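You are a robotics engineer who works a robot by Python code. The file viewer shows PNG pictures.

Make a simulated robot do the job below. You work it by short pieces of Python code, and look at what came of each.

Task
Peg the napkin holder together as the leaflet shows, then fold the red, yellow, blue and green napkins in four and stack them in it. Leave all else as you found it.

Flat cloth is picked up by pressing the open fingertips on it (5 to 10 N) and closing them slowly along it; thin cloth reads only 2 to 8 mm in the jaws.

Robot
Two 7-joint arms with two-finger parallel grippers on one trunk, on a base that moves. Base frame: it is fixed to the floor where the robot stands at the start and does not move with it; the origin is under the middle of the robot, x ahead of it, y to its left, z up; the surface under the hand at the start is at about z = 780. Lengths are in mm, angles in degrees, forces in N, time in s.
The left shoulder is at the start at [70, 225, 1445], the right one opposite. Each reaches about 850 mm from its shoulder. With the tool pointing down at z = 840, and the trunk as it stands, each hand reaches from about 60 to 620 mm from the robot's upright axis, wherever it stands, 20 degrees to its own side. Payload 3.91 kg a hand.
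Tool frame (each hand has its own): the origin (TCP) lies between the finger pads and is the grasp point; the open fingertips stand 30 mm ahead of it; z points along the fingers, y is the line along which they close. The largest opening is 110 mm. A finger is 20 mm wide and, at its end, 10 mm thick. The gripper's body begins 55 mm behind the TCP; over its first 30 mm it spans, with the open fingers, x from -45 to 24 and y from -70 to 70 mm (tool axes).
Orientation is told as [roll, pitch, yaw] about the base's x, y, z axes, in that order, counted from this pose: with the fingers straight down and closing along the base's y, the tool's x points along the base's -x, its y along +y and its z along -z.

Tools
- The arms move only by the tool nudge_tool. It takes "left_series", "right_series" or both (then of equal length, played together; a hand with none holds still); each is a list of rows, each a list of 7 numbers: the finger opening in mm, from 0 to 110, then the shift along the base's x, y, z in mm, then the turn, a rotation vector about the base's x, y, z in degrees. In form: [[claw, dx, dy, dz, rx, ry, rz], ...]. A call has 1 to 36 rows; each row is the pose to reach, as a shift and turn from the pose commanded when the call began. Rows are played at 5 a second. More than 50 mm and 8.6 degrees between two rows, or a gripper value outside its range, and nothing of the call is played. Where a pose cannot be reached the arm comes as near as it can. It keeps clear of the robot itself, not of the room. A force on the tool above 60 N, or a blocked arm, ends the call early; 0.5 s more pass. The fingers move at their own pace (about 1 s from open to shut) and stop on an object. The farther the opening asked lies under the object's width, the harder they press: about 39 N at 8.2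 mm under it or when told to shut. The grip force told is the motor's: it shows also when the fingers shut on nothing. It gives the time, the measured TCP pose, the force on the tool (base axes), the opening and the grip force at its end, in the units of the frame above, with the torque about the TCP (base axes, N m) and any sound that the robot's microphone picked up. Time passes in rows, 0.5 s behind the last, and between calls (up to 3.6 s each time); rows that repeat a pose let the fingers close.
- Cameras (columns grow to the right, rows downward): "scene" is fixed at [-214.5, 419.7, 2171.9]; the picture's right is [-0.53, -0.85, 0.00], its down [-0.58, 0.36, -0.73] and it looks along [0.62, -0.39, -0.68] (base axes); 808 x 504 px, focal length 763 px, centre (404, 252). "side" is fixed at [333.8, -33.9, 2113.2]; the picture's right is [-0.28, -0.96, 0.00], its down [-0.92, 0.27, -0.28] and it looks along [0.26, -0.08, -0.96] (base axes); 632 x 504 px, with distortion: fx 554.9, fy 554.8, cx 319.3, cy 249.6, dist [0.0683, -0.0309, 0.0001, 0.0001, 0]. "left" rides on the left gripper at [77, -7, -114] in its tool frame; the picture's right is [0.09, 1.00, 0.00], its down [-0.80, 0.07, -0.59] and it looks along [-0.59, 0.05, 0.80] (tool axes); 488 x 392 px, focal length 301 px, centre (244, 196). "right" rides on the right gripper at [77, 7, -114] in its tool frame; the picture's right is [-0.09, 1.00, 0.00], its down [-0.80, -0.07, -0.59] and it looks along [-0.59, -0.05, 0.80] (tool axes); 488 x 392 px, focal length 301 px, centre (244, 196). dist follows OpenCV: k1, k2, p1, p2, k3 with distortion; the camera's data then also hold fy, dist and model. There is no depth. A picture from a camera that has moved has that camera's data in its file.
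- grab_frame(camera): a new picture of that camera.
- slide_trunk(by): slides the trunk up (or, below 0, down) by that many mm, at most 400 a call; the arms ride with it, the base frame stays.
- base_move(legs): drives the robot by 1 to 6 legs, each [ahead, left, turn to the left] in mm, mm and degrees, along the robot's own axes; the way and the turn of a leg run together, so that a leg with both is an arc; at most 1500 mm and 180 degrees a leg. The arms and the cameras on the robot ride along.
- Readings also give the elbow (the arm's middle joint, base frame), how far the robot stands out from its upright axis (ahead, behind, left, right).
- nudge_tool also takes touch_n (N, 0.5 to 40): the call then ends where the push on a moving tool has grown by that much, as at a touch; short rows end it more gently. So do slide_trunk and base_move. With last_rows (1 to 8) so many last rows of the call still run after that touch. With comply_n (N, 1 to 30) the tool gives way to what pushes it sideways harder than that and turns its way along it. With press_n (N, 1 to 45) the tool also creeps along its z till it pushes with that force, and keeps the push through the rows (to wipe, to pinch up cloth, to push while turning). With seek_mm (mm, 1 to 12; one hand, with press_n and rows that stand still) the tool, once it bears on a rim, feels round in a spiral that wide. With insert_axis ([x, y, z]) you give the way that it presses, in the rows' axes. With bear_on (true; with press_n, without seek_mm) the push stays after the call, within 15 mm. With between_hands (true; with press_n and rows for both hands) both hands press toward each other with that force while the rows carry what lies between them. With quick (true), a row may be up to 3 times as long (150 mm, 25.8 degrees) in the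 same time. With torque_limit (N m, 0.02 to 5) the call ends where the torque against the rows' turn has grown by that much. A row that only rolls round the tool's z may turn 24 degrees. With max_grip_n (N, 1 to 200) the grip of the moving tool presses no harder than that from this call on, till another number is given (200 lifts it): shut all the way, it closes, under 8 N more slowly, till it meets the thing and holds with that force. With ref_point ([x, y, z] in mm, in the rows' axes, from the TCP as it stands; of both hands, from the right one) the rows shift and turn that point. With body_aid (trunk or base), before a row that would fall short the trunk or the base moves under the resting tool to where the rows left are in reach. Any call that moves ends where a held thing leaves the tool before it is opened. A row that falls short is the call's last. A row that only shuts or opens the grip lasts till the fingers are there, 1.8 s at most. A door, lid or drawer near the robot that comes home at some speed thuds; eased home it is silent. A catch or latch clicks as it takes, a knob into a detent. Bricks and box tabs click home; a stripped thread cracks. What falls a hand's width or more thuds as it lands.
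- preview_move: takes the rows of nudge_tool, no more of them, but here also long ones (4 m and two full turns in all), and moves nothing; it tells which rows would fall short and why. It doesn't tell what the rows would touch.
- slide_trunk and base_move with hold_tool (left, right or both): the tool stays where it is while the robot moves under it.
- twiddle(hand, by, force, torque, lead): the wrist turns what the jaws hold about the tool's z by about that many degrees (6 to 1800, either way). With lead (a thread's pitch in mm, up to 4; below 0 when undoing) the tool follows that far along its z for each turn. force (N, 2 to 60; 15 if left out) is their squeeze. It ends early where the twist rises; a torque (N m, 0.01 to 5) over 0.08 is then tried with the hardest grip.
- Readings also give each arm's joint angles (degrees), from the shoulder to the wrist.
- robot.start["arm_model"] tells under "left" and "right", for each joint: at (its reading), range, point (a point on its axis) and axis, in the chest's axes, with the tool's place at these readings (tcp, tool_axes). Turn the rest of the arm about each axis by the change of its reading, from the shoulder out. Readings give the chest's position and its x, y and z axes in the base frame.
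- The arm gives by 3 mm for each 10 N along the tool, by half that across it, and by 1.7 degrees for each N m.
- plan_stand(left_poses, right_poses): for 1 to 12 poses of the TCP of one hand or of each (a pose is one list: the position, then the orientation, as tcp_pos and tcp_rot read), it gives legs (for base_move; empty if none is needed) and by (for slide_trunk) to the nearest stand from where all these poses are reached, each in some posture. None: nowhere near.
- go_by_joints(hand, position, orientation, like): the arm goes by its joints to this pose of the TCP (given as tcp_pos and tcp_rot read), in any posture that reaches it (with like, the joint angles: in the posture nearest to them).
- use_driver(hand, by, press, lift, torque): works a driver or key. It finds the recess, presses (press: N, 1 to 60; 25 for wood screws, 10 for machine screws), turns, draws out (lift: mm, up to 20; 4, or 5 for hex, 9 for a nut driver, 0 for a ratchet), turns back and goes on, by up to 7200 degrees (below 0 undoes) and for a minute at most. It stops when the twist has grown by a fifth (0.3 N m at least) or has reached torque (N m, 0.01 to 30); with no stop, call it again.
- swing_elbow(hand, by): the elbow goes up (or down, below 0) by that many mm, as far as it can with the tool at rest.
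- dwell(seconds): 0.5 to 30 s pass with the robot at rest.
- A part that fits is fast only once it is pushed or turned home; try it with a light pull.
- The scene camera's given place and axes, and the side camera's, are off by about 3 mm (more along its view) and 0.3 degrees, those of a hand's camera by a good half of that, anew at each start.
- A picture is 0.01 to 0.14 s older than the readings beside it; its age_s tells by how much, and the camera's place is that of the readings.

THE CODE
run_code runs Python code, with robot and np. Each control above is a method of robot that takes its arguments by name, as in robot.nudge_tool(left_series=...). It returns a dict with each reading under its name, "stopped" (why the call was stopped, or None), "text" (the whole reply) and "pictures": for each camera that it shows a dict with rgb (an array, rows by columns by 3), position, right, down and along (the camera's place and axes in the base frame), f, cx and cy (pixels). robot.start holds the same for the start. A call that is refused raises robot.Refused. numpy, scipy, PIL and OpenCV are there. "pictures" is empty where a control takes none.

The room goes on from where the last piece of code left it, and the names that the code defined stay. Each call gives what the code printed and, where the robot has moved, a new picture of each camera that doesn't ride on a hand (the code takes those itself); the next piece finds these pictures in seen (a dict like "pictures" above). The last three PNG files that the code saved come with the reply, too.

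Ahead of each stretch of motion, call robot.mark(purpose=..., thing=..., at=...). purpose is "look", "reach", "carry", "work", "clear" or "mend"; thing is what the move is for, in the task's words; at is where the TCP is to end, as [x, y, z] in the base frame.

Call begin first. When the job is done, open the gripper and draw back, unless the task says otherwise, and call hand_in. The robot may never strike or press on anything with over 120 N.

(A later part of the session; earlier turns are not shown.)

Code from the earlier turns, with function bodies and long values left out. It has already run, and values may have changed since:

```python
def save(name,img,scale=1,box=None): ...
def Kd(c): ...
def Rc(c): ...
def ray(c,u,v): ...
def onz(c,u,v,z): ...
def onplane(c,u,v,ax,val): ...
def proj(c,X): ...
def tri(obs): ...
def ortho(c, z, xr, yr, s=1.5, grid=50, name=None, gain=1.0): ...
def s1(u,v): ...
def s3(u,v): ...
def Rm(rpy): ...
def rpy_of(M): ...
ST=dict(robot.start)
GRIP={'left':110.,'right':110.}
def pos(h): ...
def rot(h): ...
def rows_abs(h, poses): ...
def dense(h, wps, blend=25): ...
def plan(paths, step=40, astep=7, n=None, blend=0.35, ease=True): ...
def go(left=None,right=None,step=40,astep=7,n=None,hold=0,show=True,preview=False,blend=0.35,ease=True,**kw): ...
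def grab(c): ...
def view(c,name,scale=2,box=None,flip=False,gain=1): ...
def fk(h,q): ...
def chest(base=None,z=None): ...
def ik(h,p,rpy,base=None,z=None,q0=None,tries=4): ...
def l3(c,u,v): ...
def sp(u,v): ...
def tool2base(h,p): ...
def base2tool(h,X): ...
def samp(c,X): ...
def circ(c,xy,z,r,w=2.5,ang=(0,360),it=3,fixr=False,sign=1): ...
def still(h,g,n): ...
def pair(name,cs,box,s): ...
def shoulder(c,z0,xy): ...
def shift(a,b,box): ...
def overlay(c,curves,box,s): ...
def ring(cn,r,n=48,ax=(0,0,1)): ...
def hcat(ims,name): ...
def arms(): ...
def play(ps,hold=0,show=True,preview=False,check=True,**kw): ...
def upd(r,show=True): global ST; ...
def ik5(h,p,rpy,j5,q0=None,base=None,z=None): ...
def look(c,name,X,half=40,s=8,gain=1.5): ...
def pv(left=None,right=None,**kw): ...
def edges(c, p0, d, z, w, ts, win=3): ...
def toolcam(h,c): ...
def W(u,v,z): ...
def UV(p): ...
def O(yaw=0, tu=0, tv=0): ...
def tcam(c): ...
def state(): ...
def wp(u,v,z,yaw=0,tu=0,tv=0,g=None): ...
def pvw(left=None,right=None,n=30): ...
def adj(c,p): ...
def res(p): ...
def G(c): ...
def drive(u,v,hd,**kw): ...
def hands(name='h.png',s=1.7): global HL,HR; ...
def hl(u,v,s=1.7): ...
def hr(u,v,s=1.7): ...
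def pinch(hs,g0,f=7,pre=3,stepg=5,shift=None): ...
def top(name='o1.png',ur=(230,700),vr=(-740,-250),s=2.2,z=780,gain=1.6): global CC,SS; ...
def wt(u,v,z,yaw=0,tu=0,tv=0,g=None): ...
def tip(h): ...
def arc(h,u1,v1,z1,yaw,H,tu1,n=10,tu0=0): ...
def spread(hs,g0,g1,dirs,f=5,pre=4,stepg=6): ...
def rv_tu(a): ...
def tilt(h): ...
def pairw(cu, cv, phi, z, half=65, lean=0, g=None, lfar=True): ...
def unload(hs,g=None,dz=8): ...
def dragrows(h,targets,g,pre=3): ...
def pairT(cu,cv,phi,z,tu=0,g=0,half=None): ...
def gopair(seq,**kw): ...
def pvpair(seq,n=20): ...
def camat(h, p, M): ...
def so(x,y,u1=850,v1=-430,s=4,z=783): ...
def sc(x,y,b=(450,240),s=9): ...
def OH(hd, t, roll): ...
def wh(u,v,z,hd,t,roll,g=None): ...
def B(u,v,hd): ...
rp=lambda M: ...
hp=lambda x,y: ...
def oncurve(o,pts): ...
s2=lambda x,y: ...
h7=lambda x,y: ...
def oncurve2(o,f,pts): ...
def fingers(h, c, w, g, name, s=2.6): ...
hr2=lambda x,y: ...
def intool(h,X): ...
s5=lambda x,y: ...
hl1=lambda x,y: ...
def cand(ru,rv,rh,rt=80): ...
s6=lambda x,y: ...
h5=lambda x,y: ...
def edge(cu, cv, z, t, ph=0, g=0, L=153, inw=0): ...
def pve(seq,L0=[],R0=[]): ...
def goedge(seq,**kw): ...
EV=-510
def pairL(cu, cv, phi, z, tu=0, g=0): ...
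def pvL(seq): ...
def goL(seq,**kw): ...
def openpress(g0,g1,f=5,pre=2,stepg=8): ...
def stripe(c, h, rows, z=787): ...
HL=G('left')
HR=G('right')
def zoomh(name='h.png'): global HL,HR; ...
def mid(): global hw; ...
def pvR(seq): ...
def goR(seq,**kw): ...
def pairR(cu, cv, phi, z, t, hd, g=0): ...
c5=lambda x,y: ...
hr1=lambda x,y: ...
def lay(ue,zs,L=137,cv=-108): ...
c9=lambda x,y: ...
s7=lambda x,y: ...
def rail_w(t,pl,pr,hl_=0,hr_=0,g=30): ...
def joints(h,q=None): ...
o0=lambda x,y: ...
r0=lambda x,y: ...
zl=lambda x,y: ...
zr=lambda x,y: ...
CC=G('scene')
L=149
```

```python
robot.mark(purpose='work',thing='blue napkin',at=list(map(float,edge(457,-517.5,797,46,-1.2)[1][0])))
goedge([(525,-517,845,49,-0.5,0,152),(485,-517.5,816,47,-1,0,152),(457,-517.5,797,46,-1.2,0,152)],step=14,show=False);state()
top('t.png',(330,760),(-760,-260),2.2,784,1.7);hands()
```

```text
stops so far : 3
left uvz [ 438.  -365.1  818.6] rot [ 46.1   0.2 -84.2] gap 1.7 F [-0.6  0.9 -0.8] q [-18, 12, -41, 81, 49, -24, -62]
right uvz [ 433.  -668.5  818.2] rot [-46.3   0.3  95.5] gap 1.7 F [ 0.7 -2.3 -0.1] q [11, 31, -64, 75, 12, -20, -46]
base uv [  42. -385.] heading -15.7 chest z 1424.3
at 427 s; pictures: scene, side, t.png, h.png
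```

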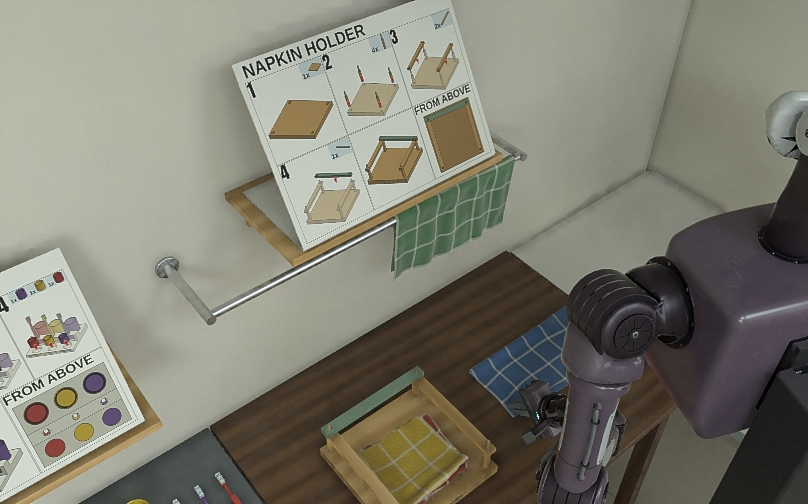

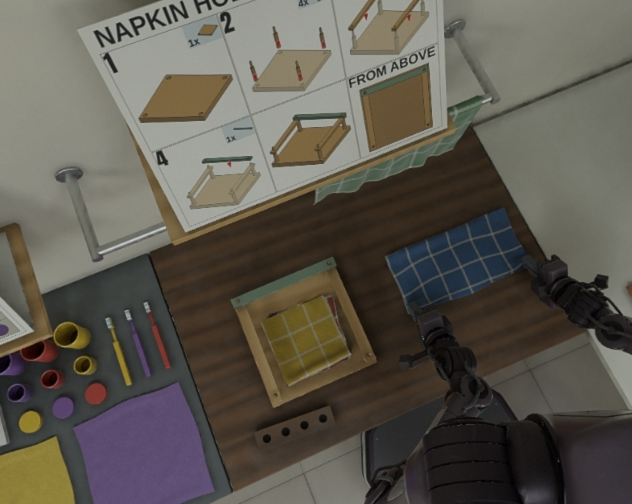

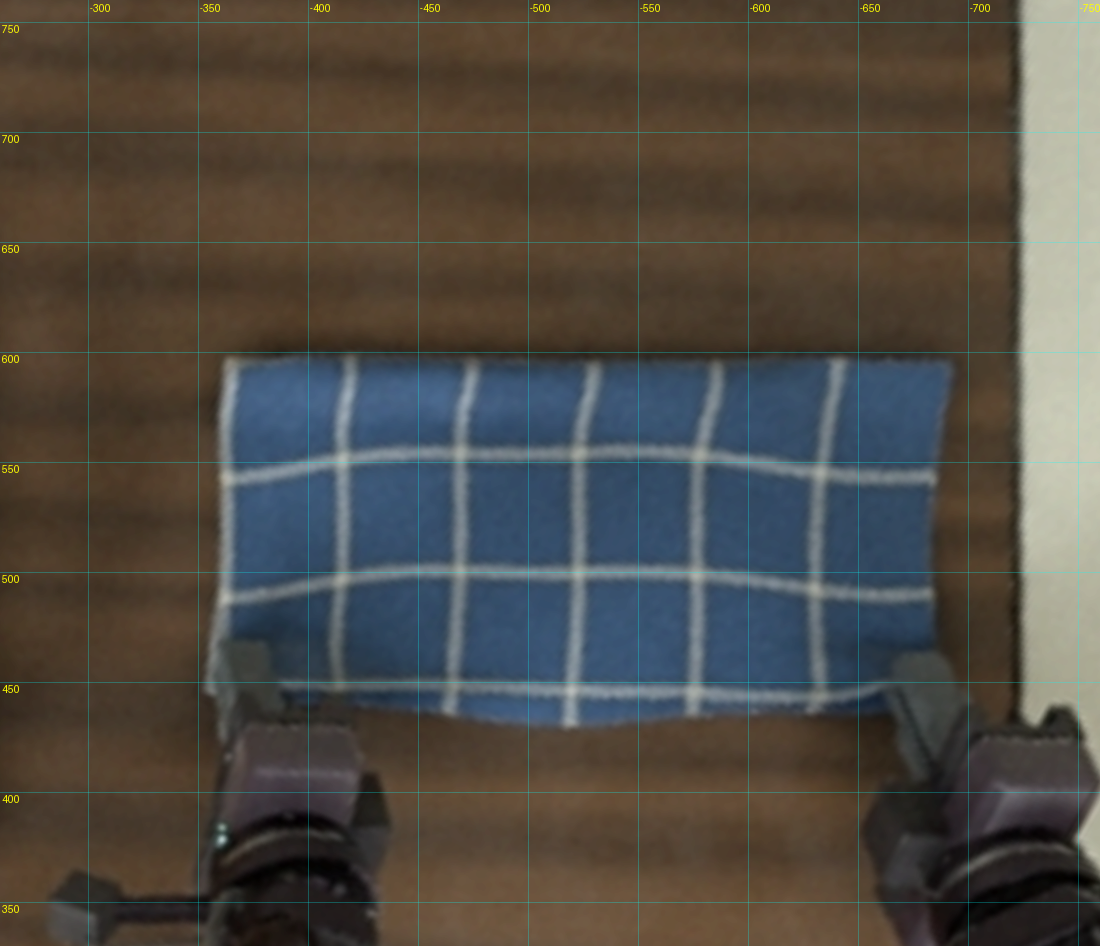

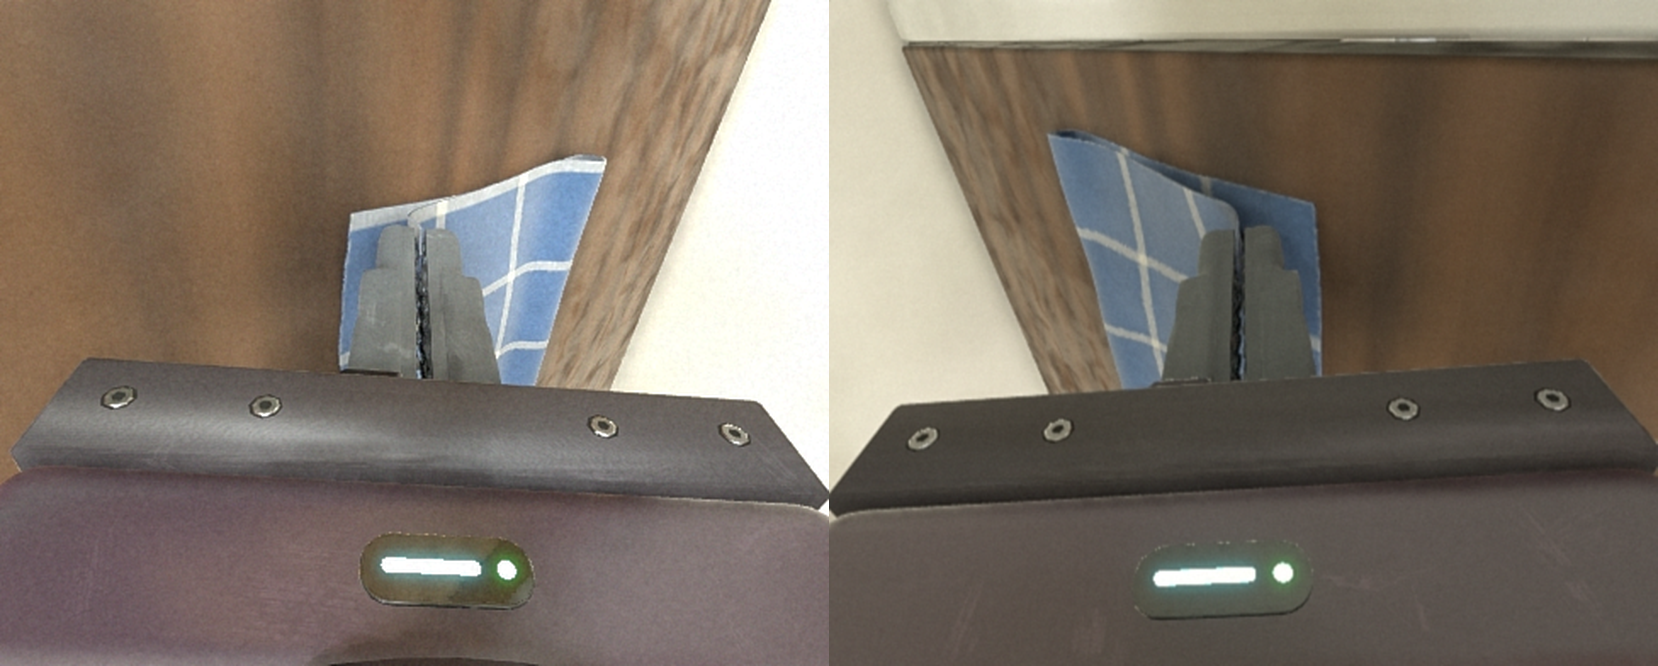

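```python
e0=edge(457,-517.5,798,46,-1.2,13,152);e1=edge(425,-517.5,813,46,-1.2,18,152);e2=edge(425,-517.5,860,35,-1,34,146)
robot.mark(purpose='clear',thing='blue napkin',at=list(map(float,e2[1][0])))
go(left=[e0[0]],right=[e0[1]],n=2,show=False)
go(left=[e1[0],e2[0]],right=[e1[1],e2[1]],step=20,show=False)
top('t.png',(380,660),(-730,-310),3,784,1.9);hands()
```

```text
stops so far : 3
   stops so far : 3
at 429 s; pictures: scene, side, t.png, h.png
```

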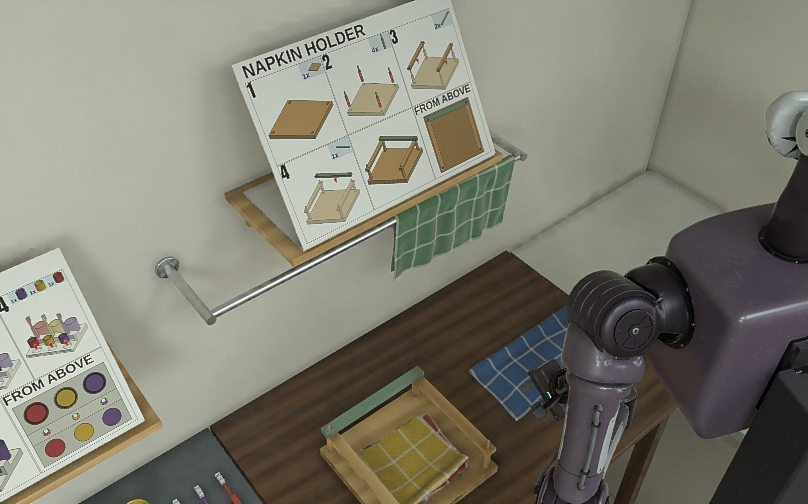

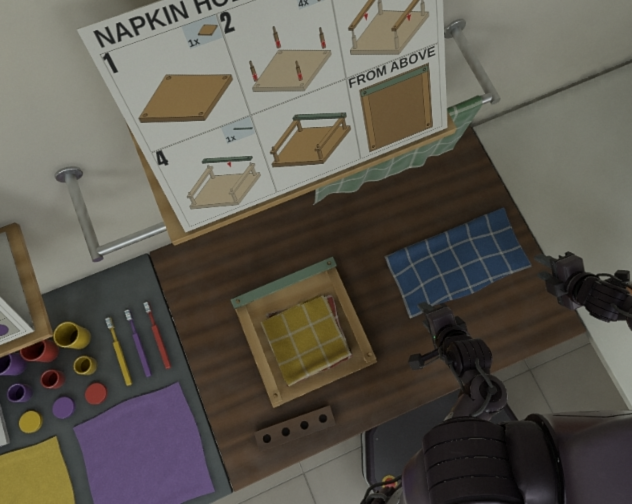

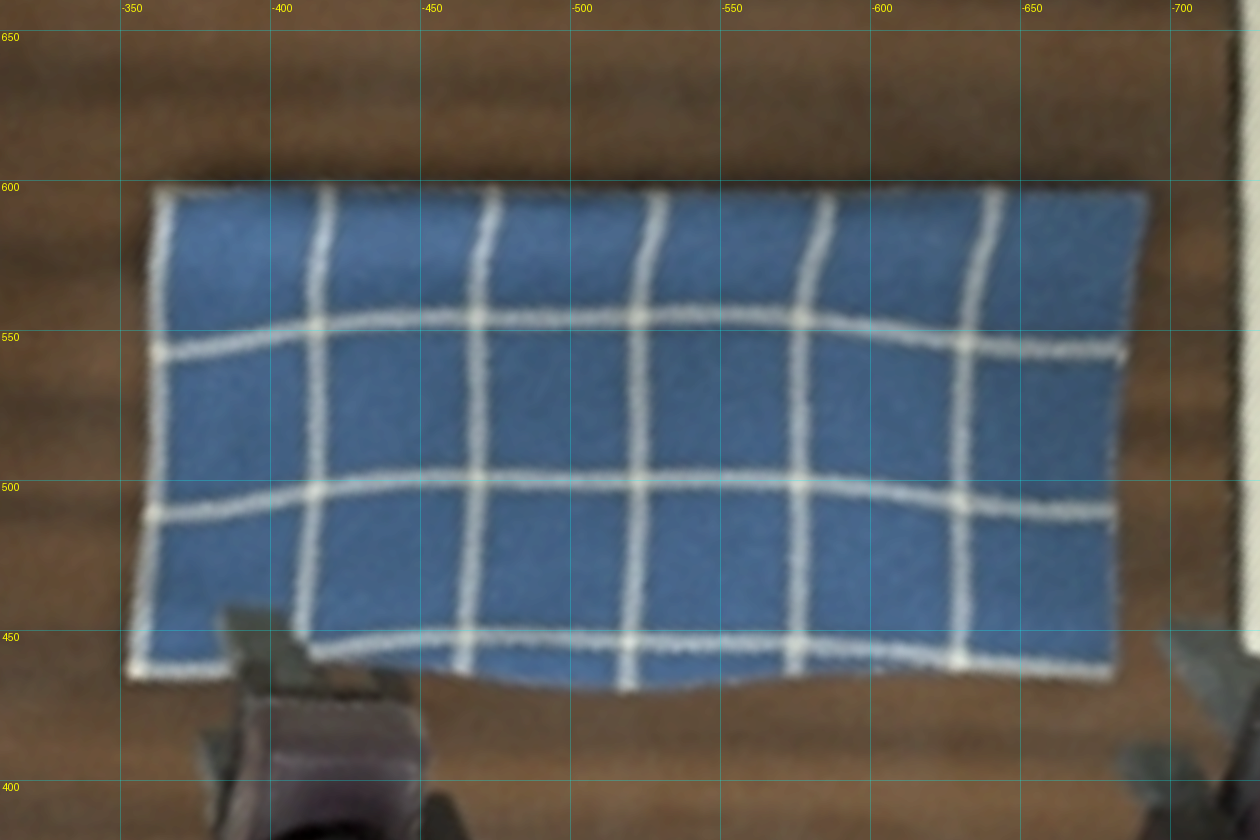

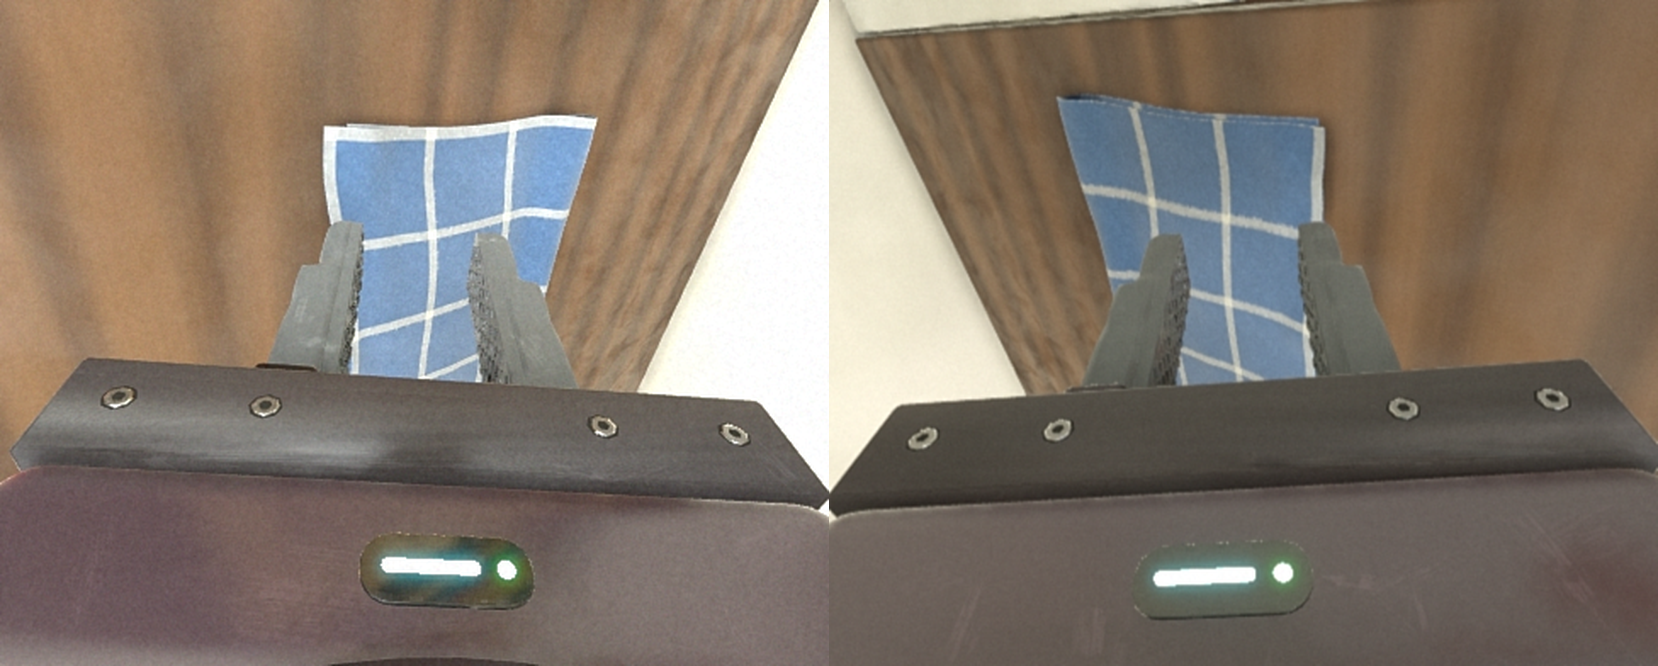

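```python
hw=63;p=pairL(518,-519.5,-2,845,0,58)
Lw=[wt(540,-410,890,-137,12,0,50),p[0]];Rw=[wt(440,-610,885,44,15,0,50),p[1]]
robot.mark(purpose='reach',thing='blue napkin',at=list(map(float,pairL(518,-519.5,-2,786)[1][0])))
go(left=Lw,right=Rw,step=30,astep=8,show=False)
upd(robot.slide_trunk(by=-35),show=False);state();hands()
print(stripe(HL,'left',[118,130,145,170,205],792),tip('left'));print(stripe(HR,'right',[125,140,160,175,200],783),tip('right'))
```

```text
stops so far : 3
   stops so far : 3
left uvz [ 580.5 -521.5  840.5] rot [ 1.000e-01  0.000e+00 -1.745e+02] gap 57.9 F [-0.9  1.2 -0.3] q [27, -5, -17, 51, -16, -77, -126]
right uvz [ 454.2 -516.6  839.7] rot [-0.4  0.4  5.1] gap 57.7 F [-1.1 -0.9 -0.6] q [12, -7, -36, 68, -4, -82, 20]
base uv [  42. -385.] heading -15.7 chest z 1389.0
[[591.7, -527.4], [584.4, -526.7], [574.7, -525.0], [557.1, -523.8], [528.9, -523.7]] [ 580.46699302 -521.58103605  810.50004569]
[[449.8, -521.9], [459.6, -522.8], [473.7, -523.8], [485.2, -524.6], [506.3, -524.6]] [ 454.01091353 -516.80945729  809.70146214]
at 435 s; pictures: scene, side, h.png
```

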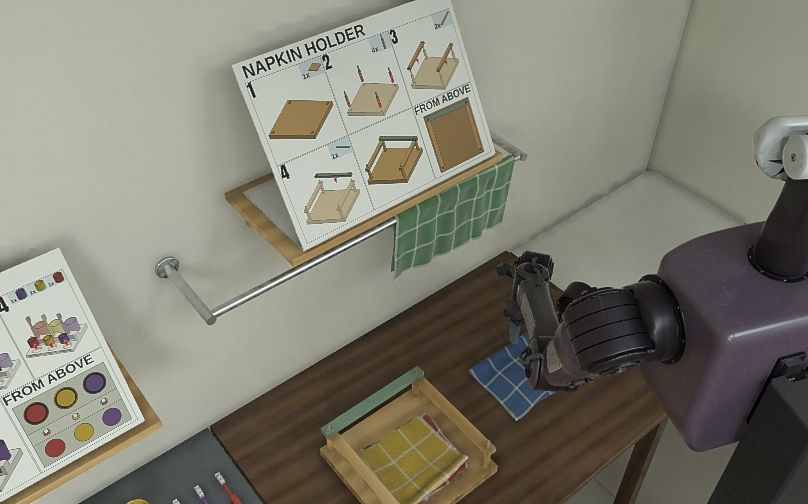

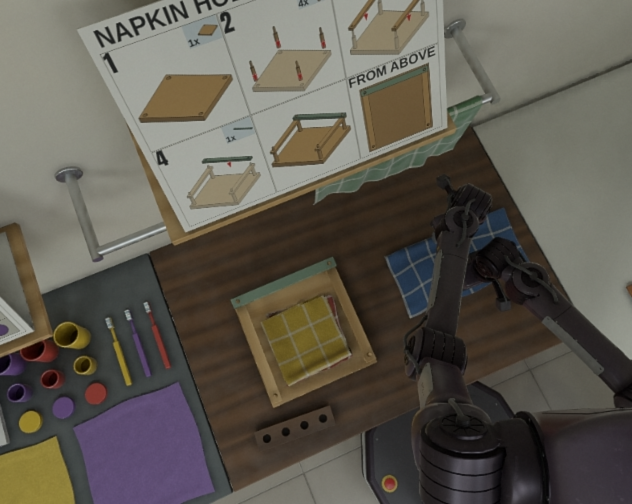

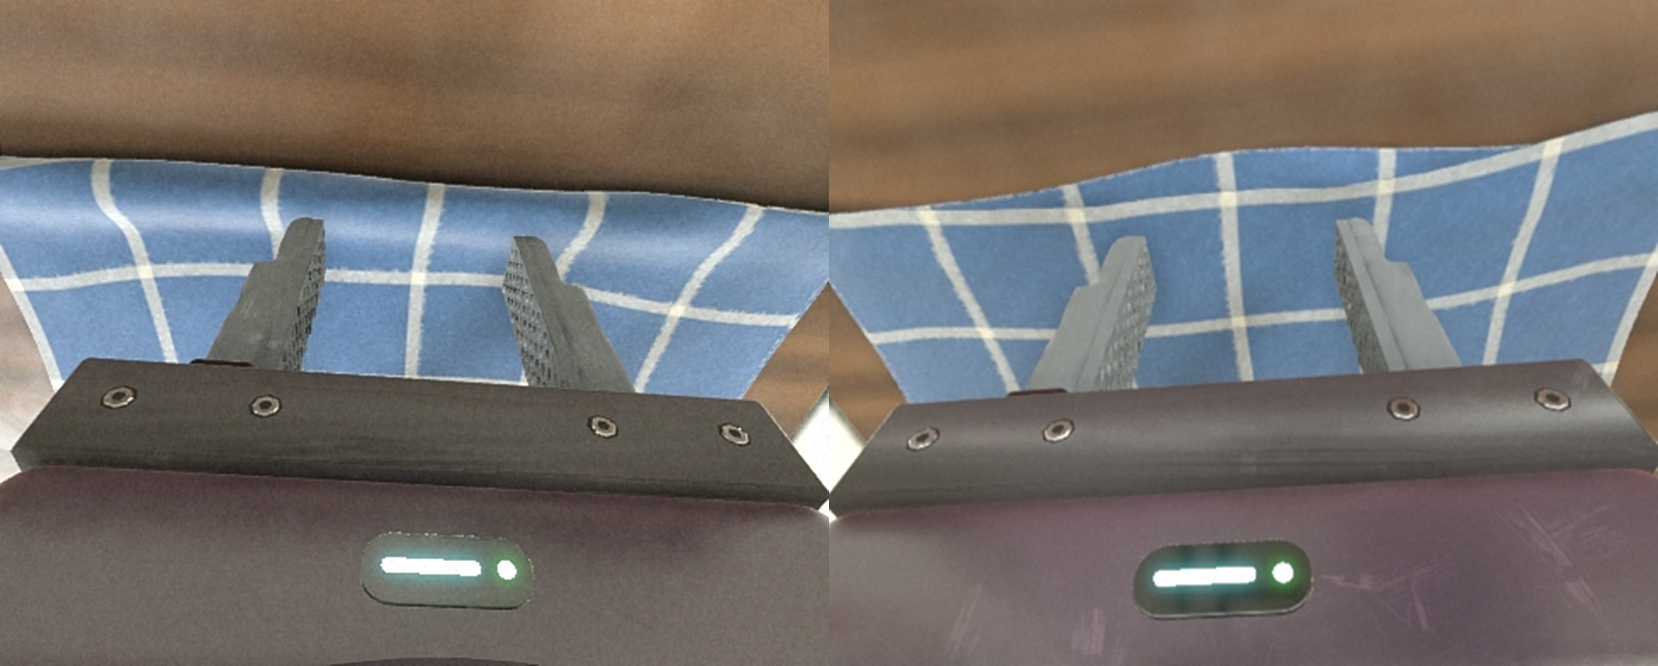

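```python
def pinch2(gs=(58,58,50,42,34,26,18,10,0,0),f=8):
    rows=[[float(g),0,0,0,0,0,0] for g in gs];GRIP['left']=GRIP['right']=0
    r=upd(robot.nudge_tool(left_series=rows,right_series=rows,press_n=f),show=False);print(r['stopped'],{k:v for k,v in ST.items() if 'grip' in k or 'open' in k})
robot.mark(purpose='work',thing='blue napkin',at=list(map(float,pairL(519,-521.3,-1.7,785)[1][0])))
goL([(519,-521.3,-1.7,797,0,58),(519,-521.3,-1.7,786,0,58)],step=12,show=False)
pinch2();print(tip('left'),tip('right'));zoomh()
```

```text
stops so far : 3
   stops so far : 3
None {'left_grip_force': 8.9, 'right_grip_force': 38.7}
[ 583.60754157 -525.68121894  782.2011423 ] [ 457.98773085 -519.92882545  781.60045692]
at 445 s; pictures: scene, side, h.png
```

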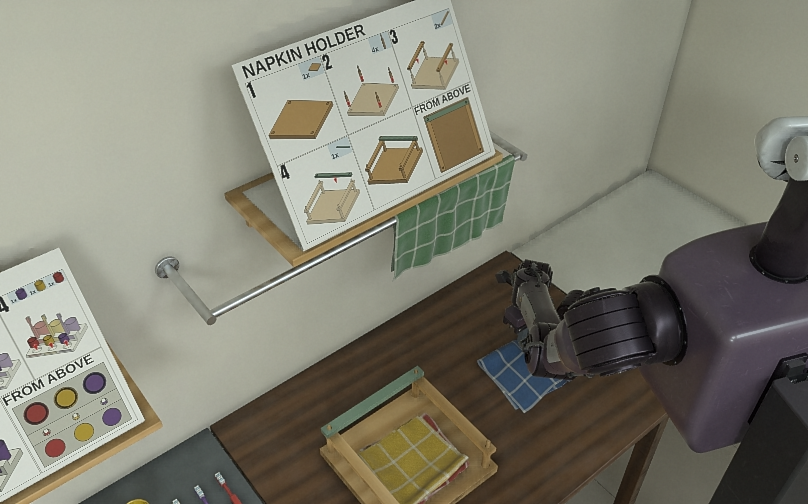

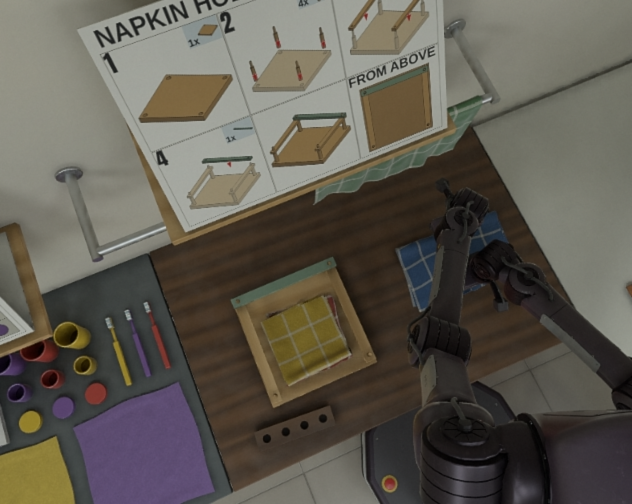

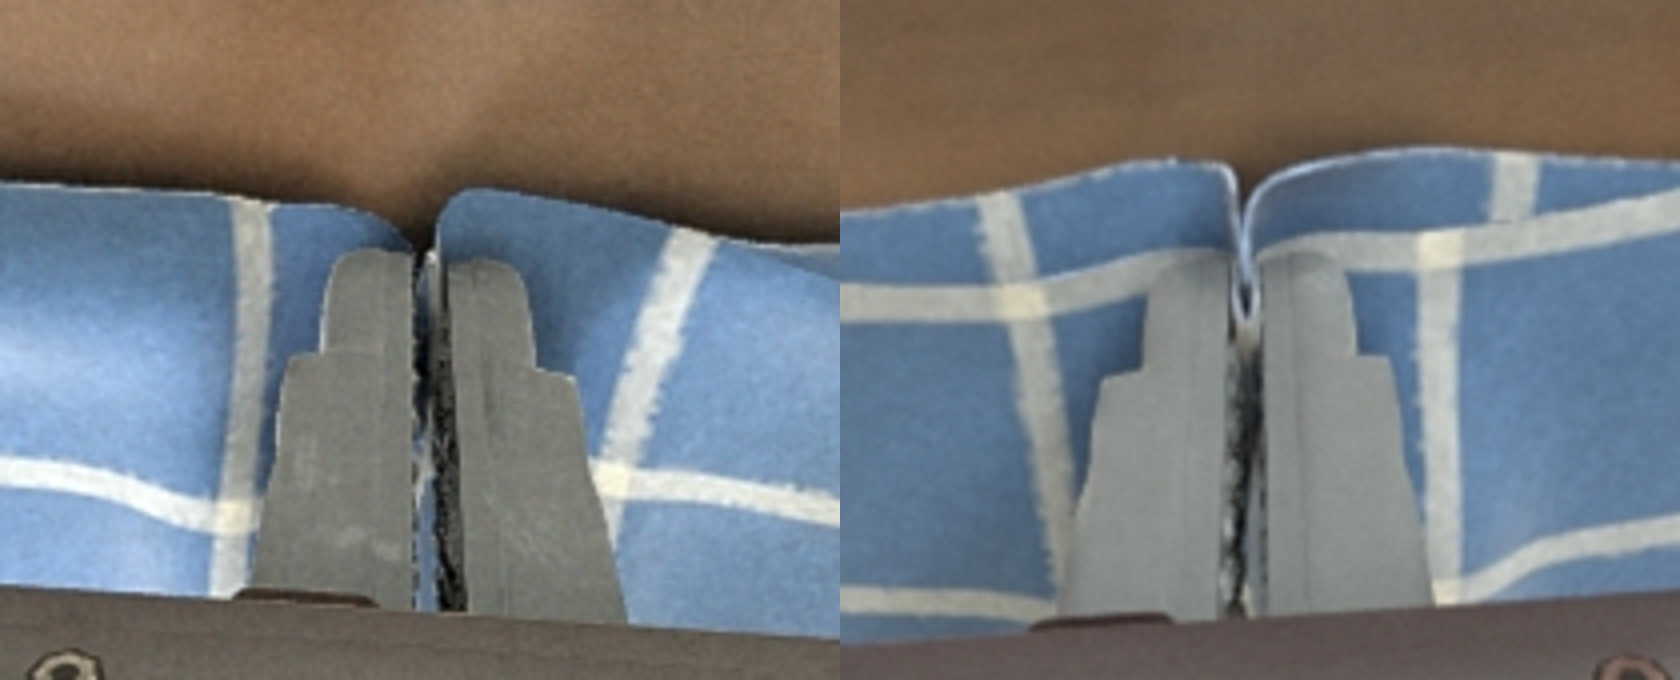

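```python
import inspect
state()
```

```text
left uvz [ 583.4 -525.5  812.2] rot [   0.3    0.4 -175.2] gap 3.0 F [-1.4  0.8  6.7] q [31, -5, -19, 39, -15, -69, -127]
right uvz [ 457.9 -520.1  811.6] rot [ 0.3 -0.1  5.4] gap 2.7 F [-1.6 -1.9  8.4] q [13, -8, -34, 61, -4, -76, 18]
base uv [  42. -385.] heading -15.7 chest z 1389.1
at 445 s; pictures: none, as the robot has not moved
```

```python
cu,cv,ph=mid();print(cu,cv,ph,hw)
robot.mark(purpose="work",thing="blue napkin (second fold)",at=W(cu,cv,845).tolist())
goL([(cu,cv,ph,815,0)],step=14)
state();zoomh()
```

```text
520.7976362096528 -522.8050221935457 -2.6218618249937045 62.875724400330725
t 446.9 stopped: None
  left pos [ 642.5 -449.4  840.8] rot [-1.000e-01 -2.000e-01 -1.752e+02] F [-1.3  0.8 -1.3] gap 2.9 grip 8.0
  right pos [ 516.9 -460.6  842. ] rot [0.  0.3 4.5] F [ 0.2  0.5 -0.6] gap 2.7 grip 38.7
   stops so far : 3
left uvz [ 582.9 -524.4  840.8] rot [-1.000e-01 -2.000e-01 -1.752e+02] gap 2.9 F [-1.2  1.  -1.3] q [28, -5, -17, 49, -18, -76, -125]
right uvz [ 456.9 -520.2  842. ] rot [0.  0.3 4.5] gap 2.7 F [ 0.3  0.5 -0.6] q [12, -7, -35, 69, -4, -82, 19]
base uv [  42. -385.] heading -15.7 chest z 1389.0
at 447 s; pictures: scene, side, h.png
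```

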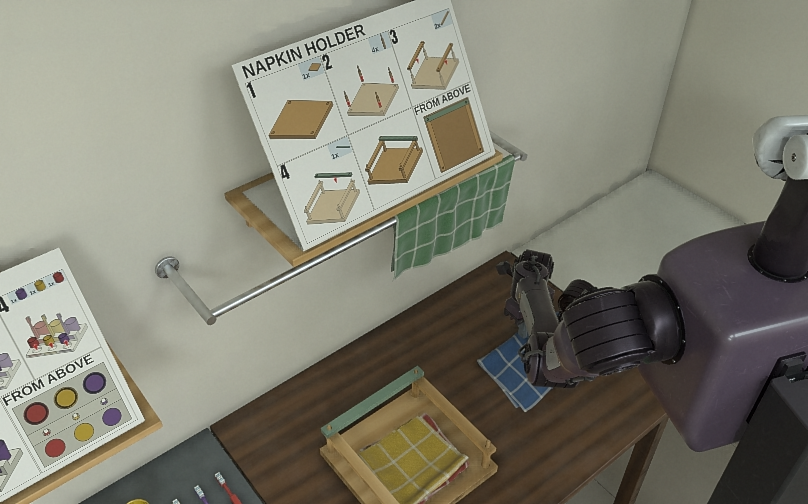

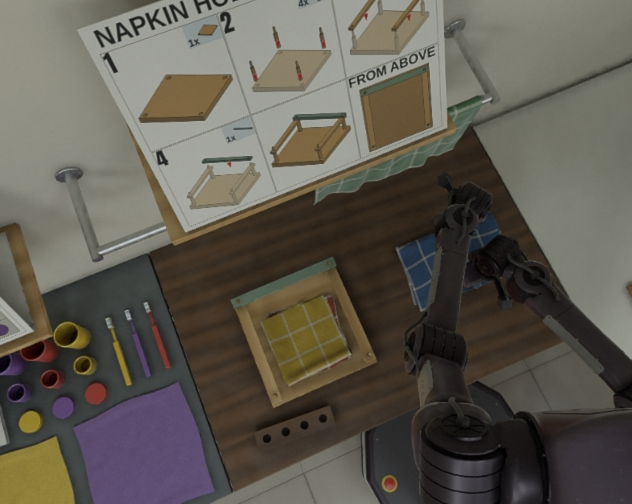

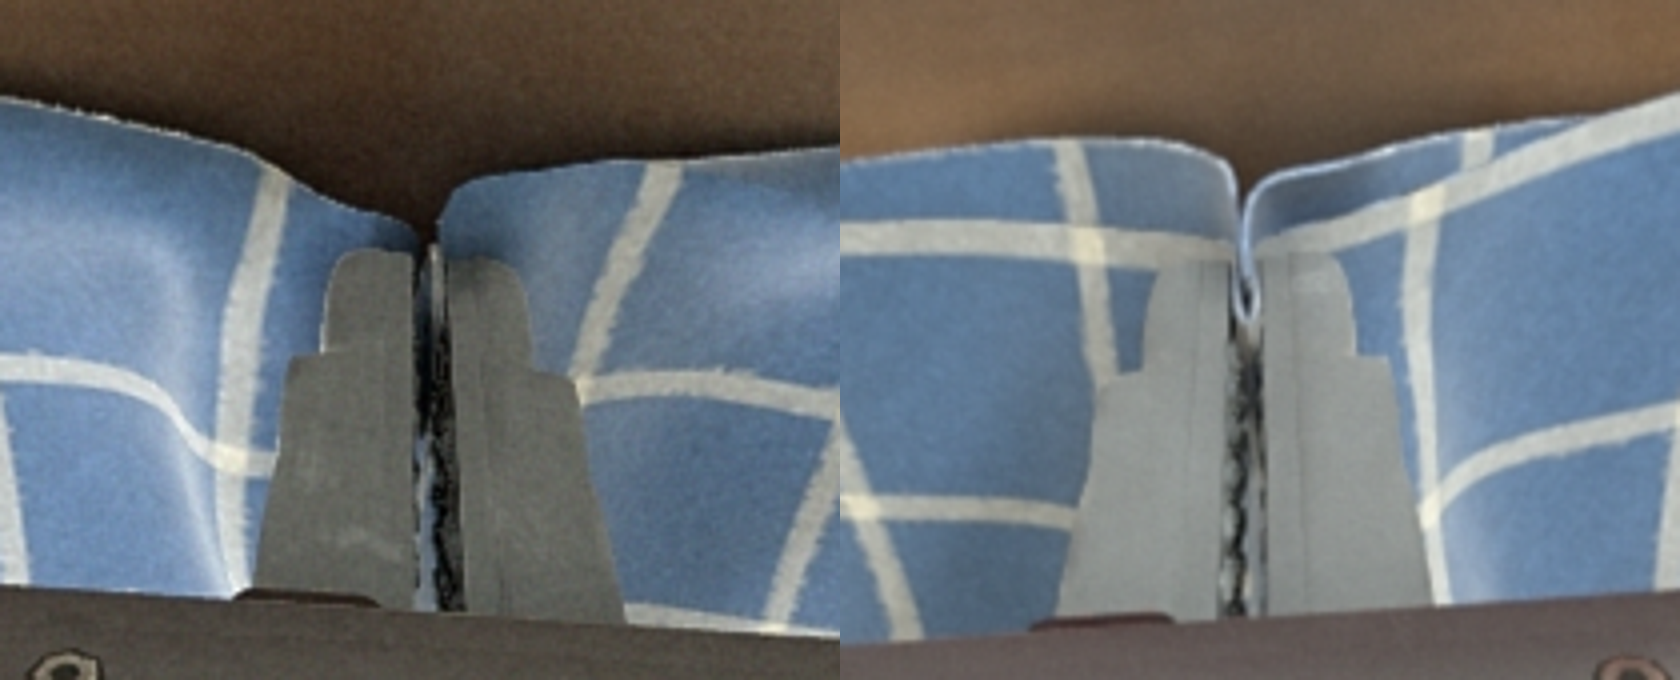

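```python
print(ST.get('text'))
print(GRIP)
hands()
```

```text
time: 446.9
left_tcp_pos: [642.5, -449.4, 840.8]
left_tcp_rot: [-0.1, -0.2, -175.2]
left_contact_force: [-1.3, 0.8, -1.3]
left_moment: [-0.09, 0.23, 0.11]
left_finger_gap: 2.9
left_grip_force: 8.0
left_joint angles: [28.1, -4.7, -17.4, 48.8, -17.6, -76.3, -124.8]
left_elbow: [361.0, -248.0, 1135.0]
right_tcp_pos: [516.9, -460.6, 842.0]
right_tcp_rot: [0.0, 0.3, 4.5]
right_contact_force: [0.2, 0.5, -0.6]
right_moment: [0.03, -0.27, -0.02]
right_finger_gap: 2.7
right_grip_force: 38.7
right_joint angles: [11.5, -7.3, -34.6, 68.7, -4.1, -82.3, 19.2]
right_elbow: [182.0, -583.0, 1102.0]
left joints allow a turn about the tool's z of: [170.0, -30.0]
right joints allow a turn about the tool's z of: [0.0, -170.0]
trunk travel left (down, up): [-885.0, 55.0]
robot x, y, heading: [88.5, -377.1, -15.7]
stands out: [650.0, 260.0, 280.0, 290.0]
chest position: [95.0, -375.5, 1389.0]
chest axes: [[0.9631, -0.2693, -0.0038], [0.2693, 0.9631, -0.0004], [0.0038, -0.0007, 1.0]]
stops so far: 3
{'left': np.float64(0.0), 'right': np.float64(0.0)}
at 447 s; pictures: h.png
```

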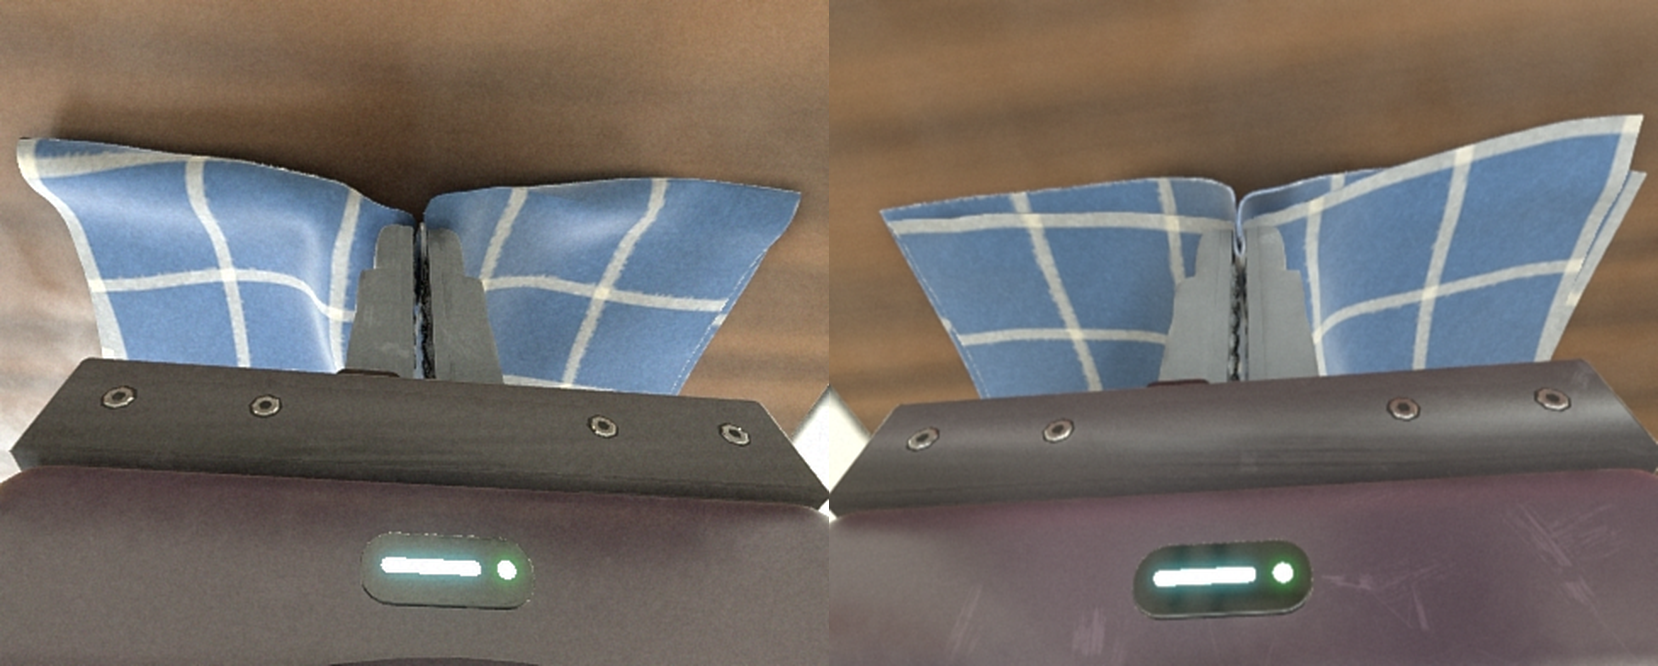

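```python
seq=[(cu,cv,ph,880,0,0),(cu,cv-2,ph+2,935,4,-30),(cu-5,-530,20,985,18,-35),(500,-555,45,1030,30,-28),(484,-570,67.5,1050,38,-22.5)]
robot.mark(purpose="work",thing="blue napkin (second fold)",at=W(484,-570,1070).tolist())
goR(seq,step=26,astep=6)
state();hands()
```

```text
t 451.3 stopped: None
  left pos [ 548.6 -441.4 1074.1] rot [ 3.760e+01 -1.000e-01 -1.057e+02] F [ 1.4  0.2 -0.4] gap 2.9 grip 8.5
  right pos [ 515.4 -562.5 1073.6] rot [-38.2  -0.3  74.6] F [ 1.7 -0.7  0.6] gap 2.7 grip 39.5
   stops so far : 3
left uvz [ 490.7 -505.  1074.1] rot [ 3.760e+01 -1.000e-01 -1.057e+02] gap 2.9 F [ 1.4  0.  -0.4] q [17, 29, -54, 122, 12, -87, -43]
right uvz [ 443.  -621.1 1073.6] rot [-38.2  -0.3  74.6] gap 2.7 F [ 1.6 -0.9  0.6] q [14, 24, -37, 121, -44, -86, -3]
base uv [  42. -385.] heading -15.7 chest z 1389.1
at 451 s; pictures: scene, side, h.png
```

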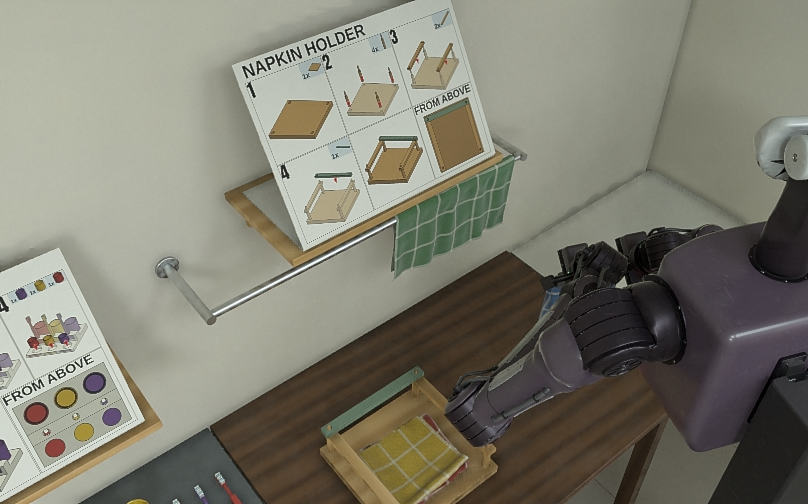

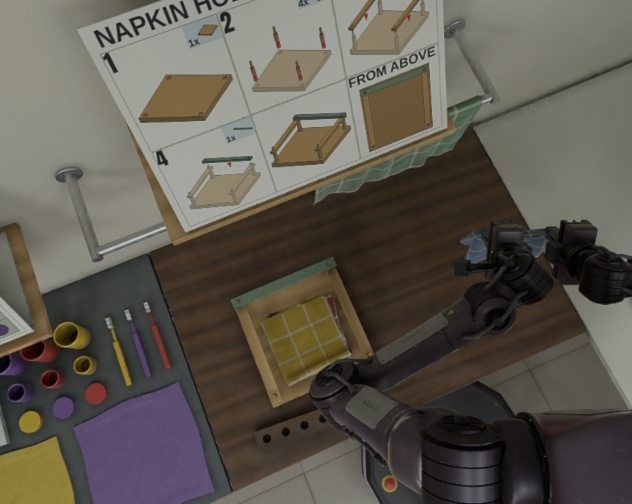

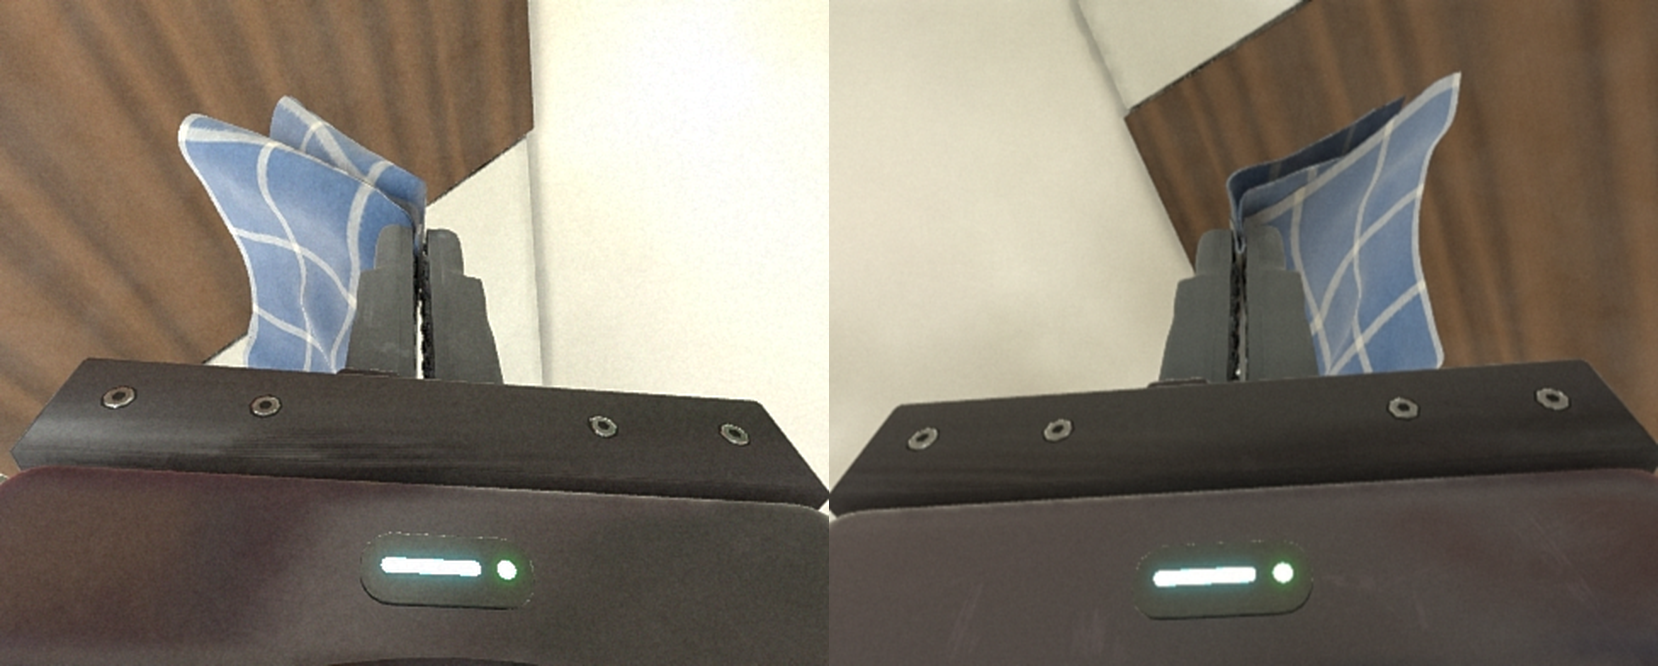

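```python
robot.mark(purpose="carry",thing="blue napkin",at=W(480,-105,1074).tolist())
drive(0,-105,0)
state();hands();top(ur=(300,700),vr=(-300,100))
```

```text
stops so far : 3
drive None
left uvz [ 456.9  -38.3 1073.6] rot [ 37.7   0.3 -82.2] gap 2.9 F [-1.5  0.1 -0.8] q [18, 30, -54, 122, 12, -87, -43]
right uvz [ 459.5 -164.1 1072.5] rot [-38.1  -0.4  98.2] gap 2.7 F [1.9 0.9 0.9] q [14, 24, -37, 121, -44, -86, -2]
base uv [   1. -102.] heading 8.2 chest z 1389.1
at 454 s; pictures: scene, side, h.png, o1.png
```

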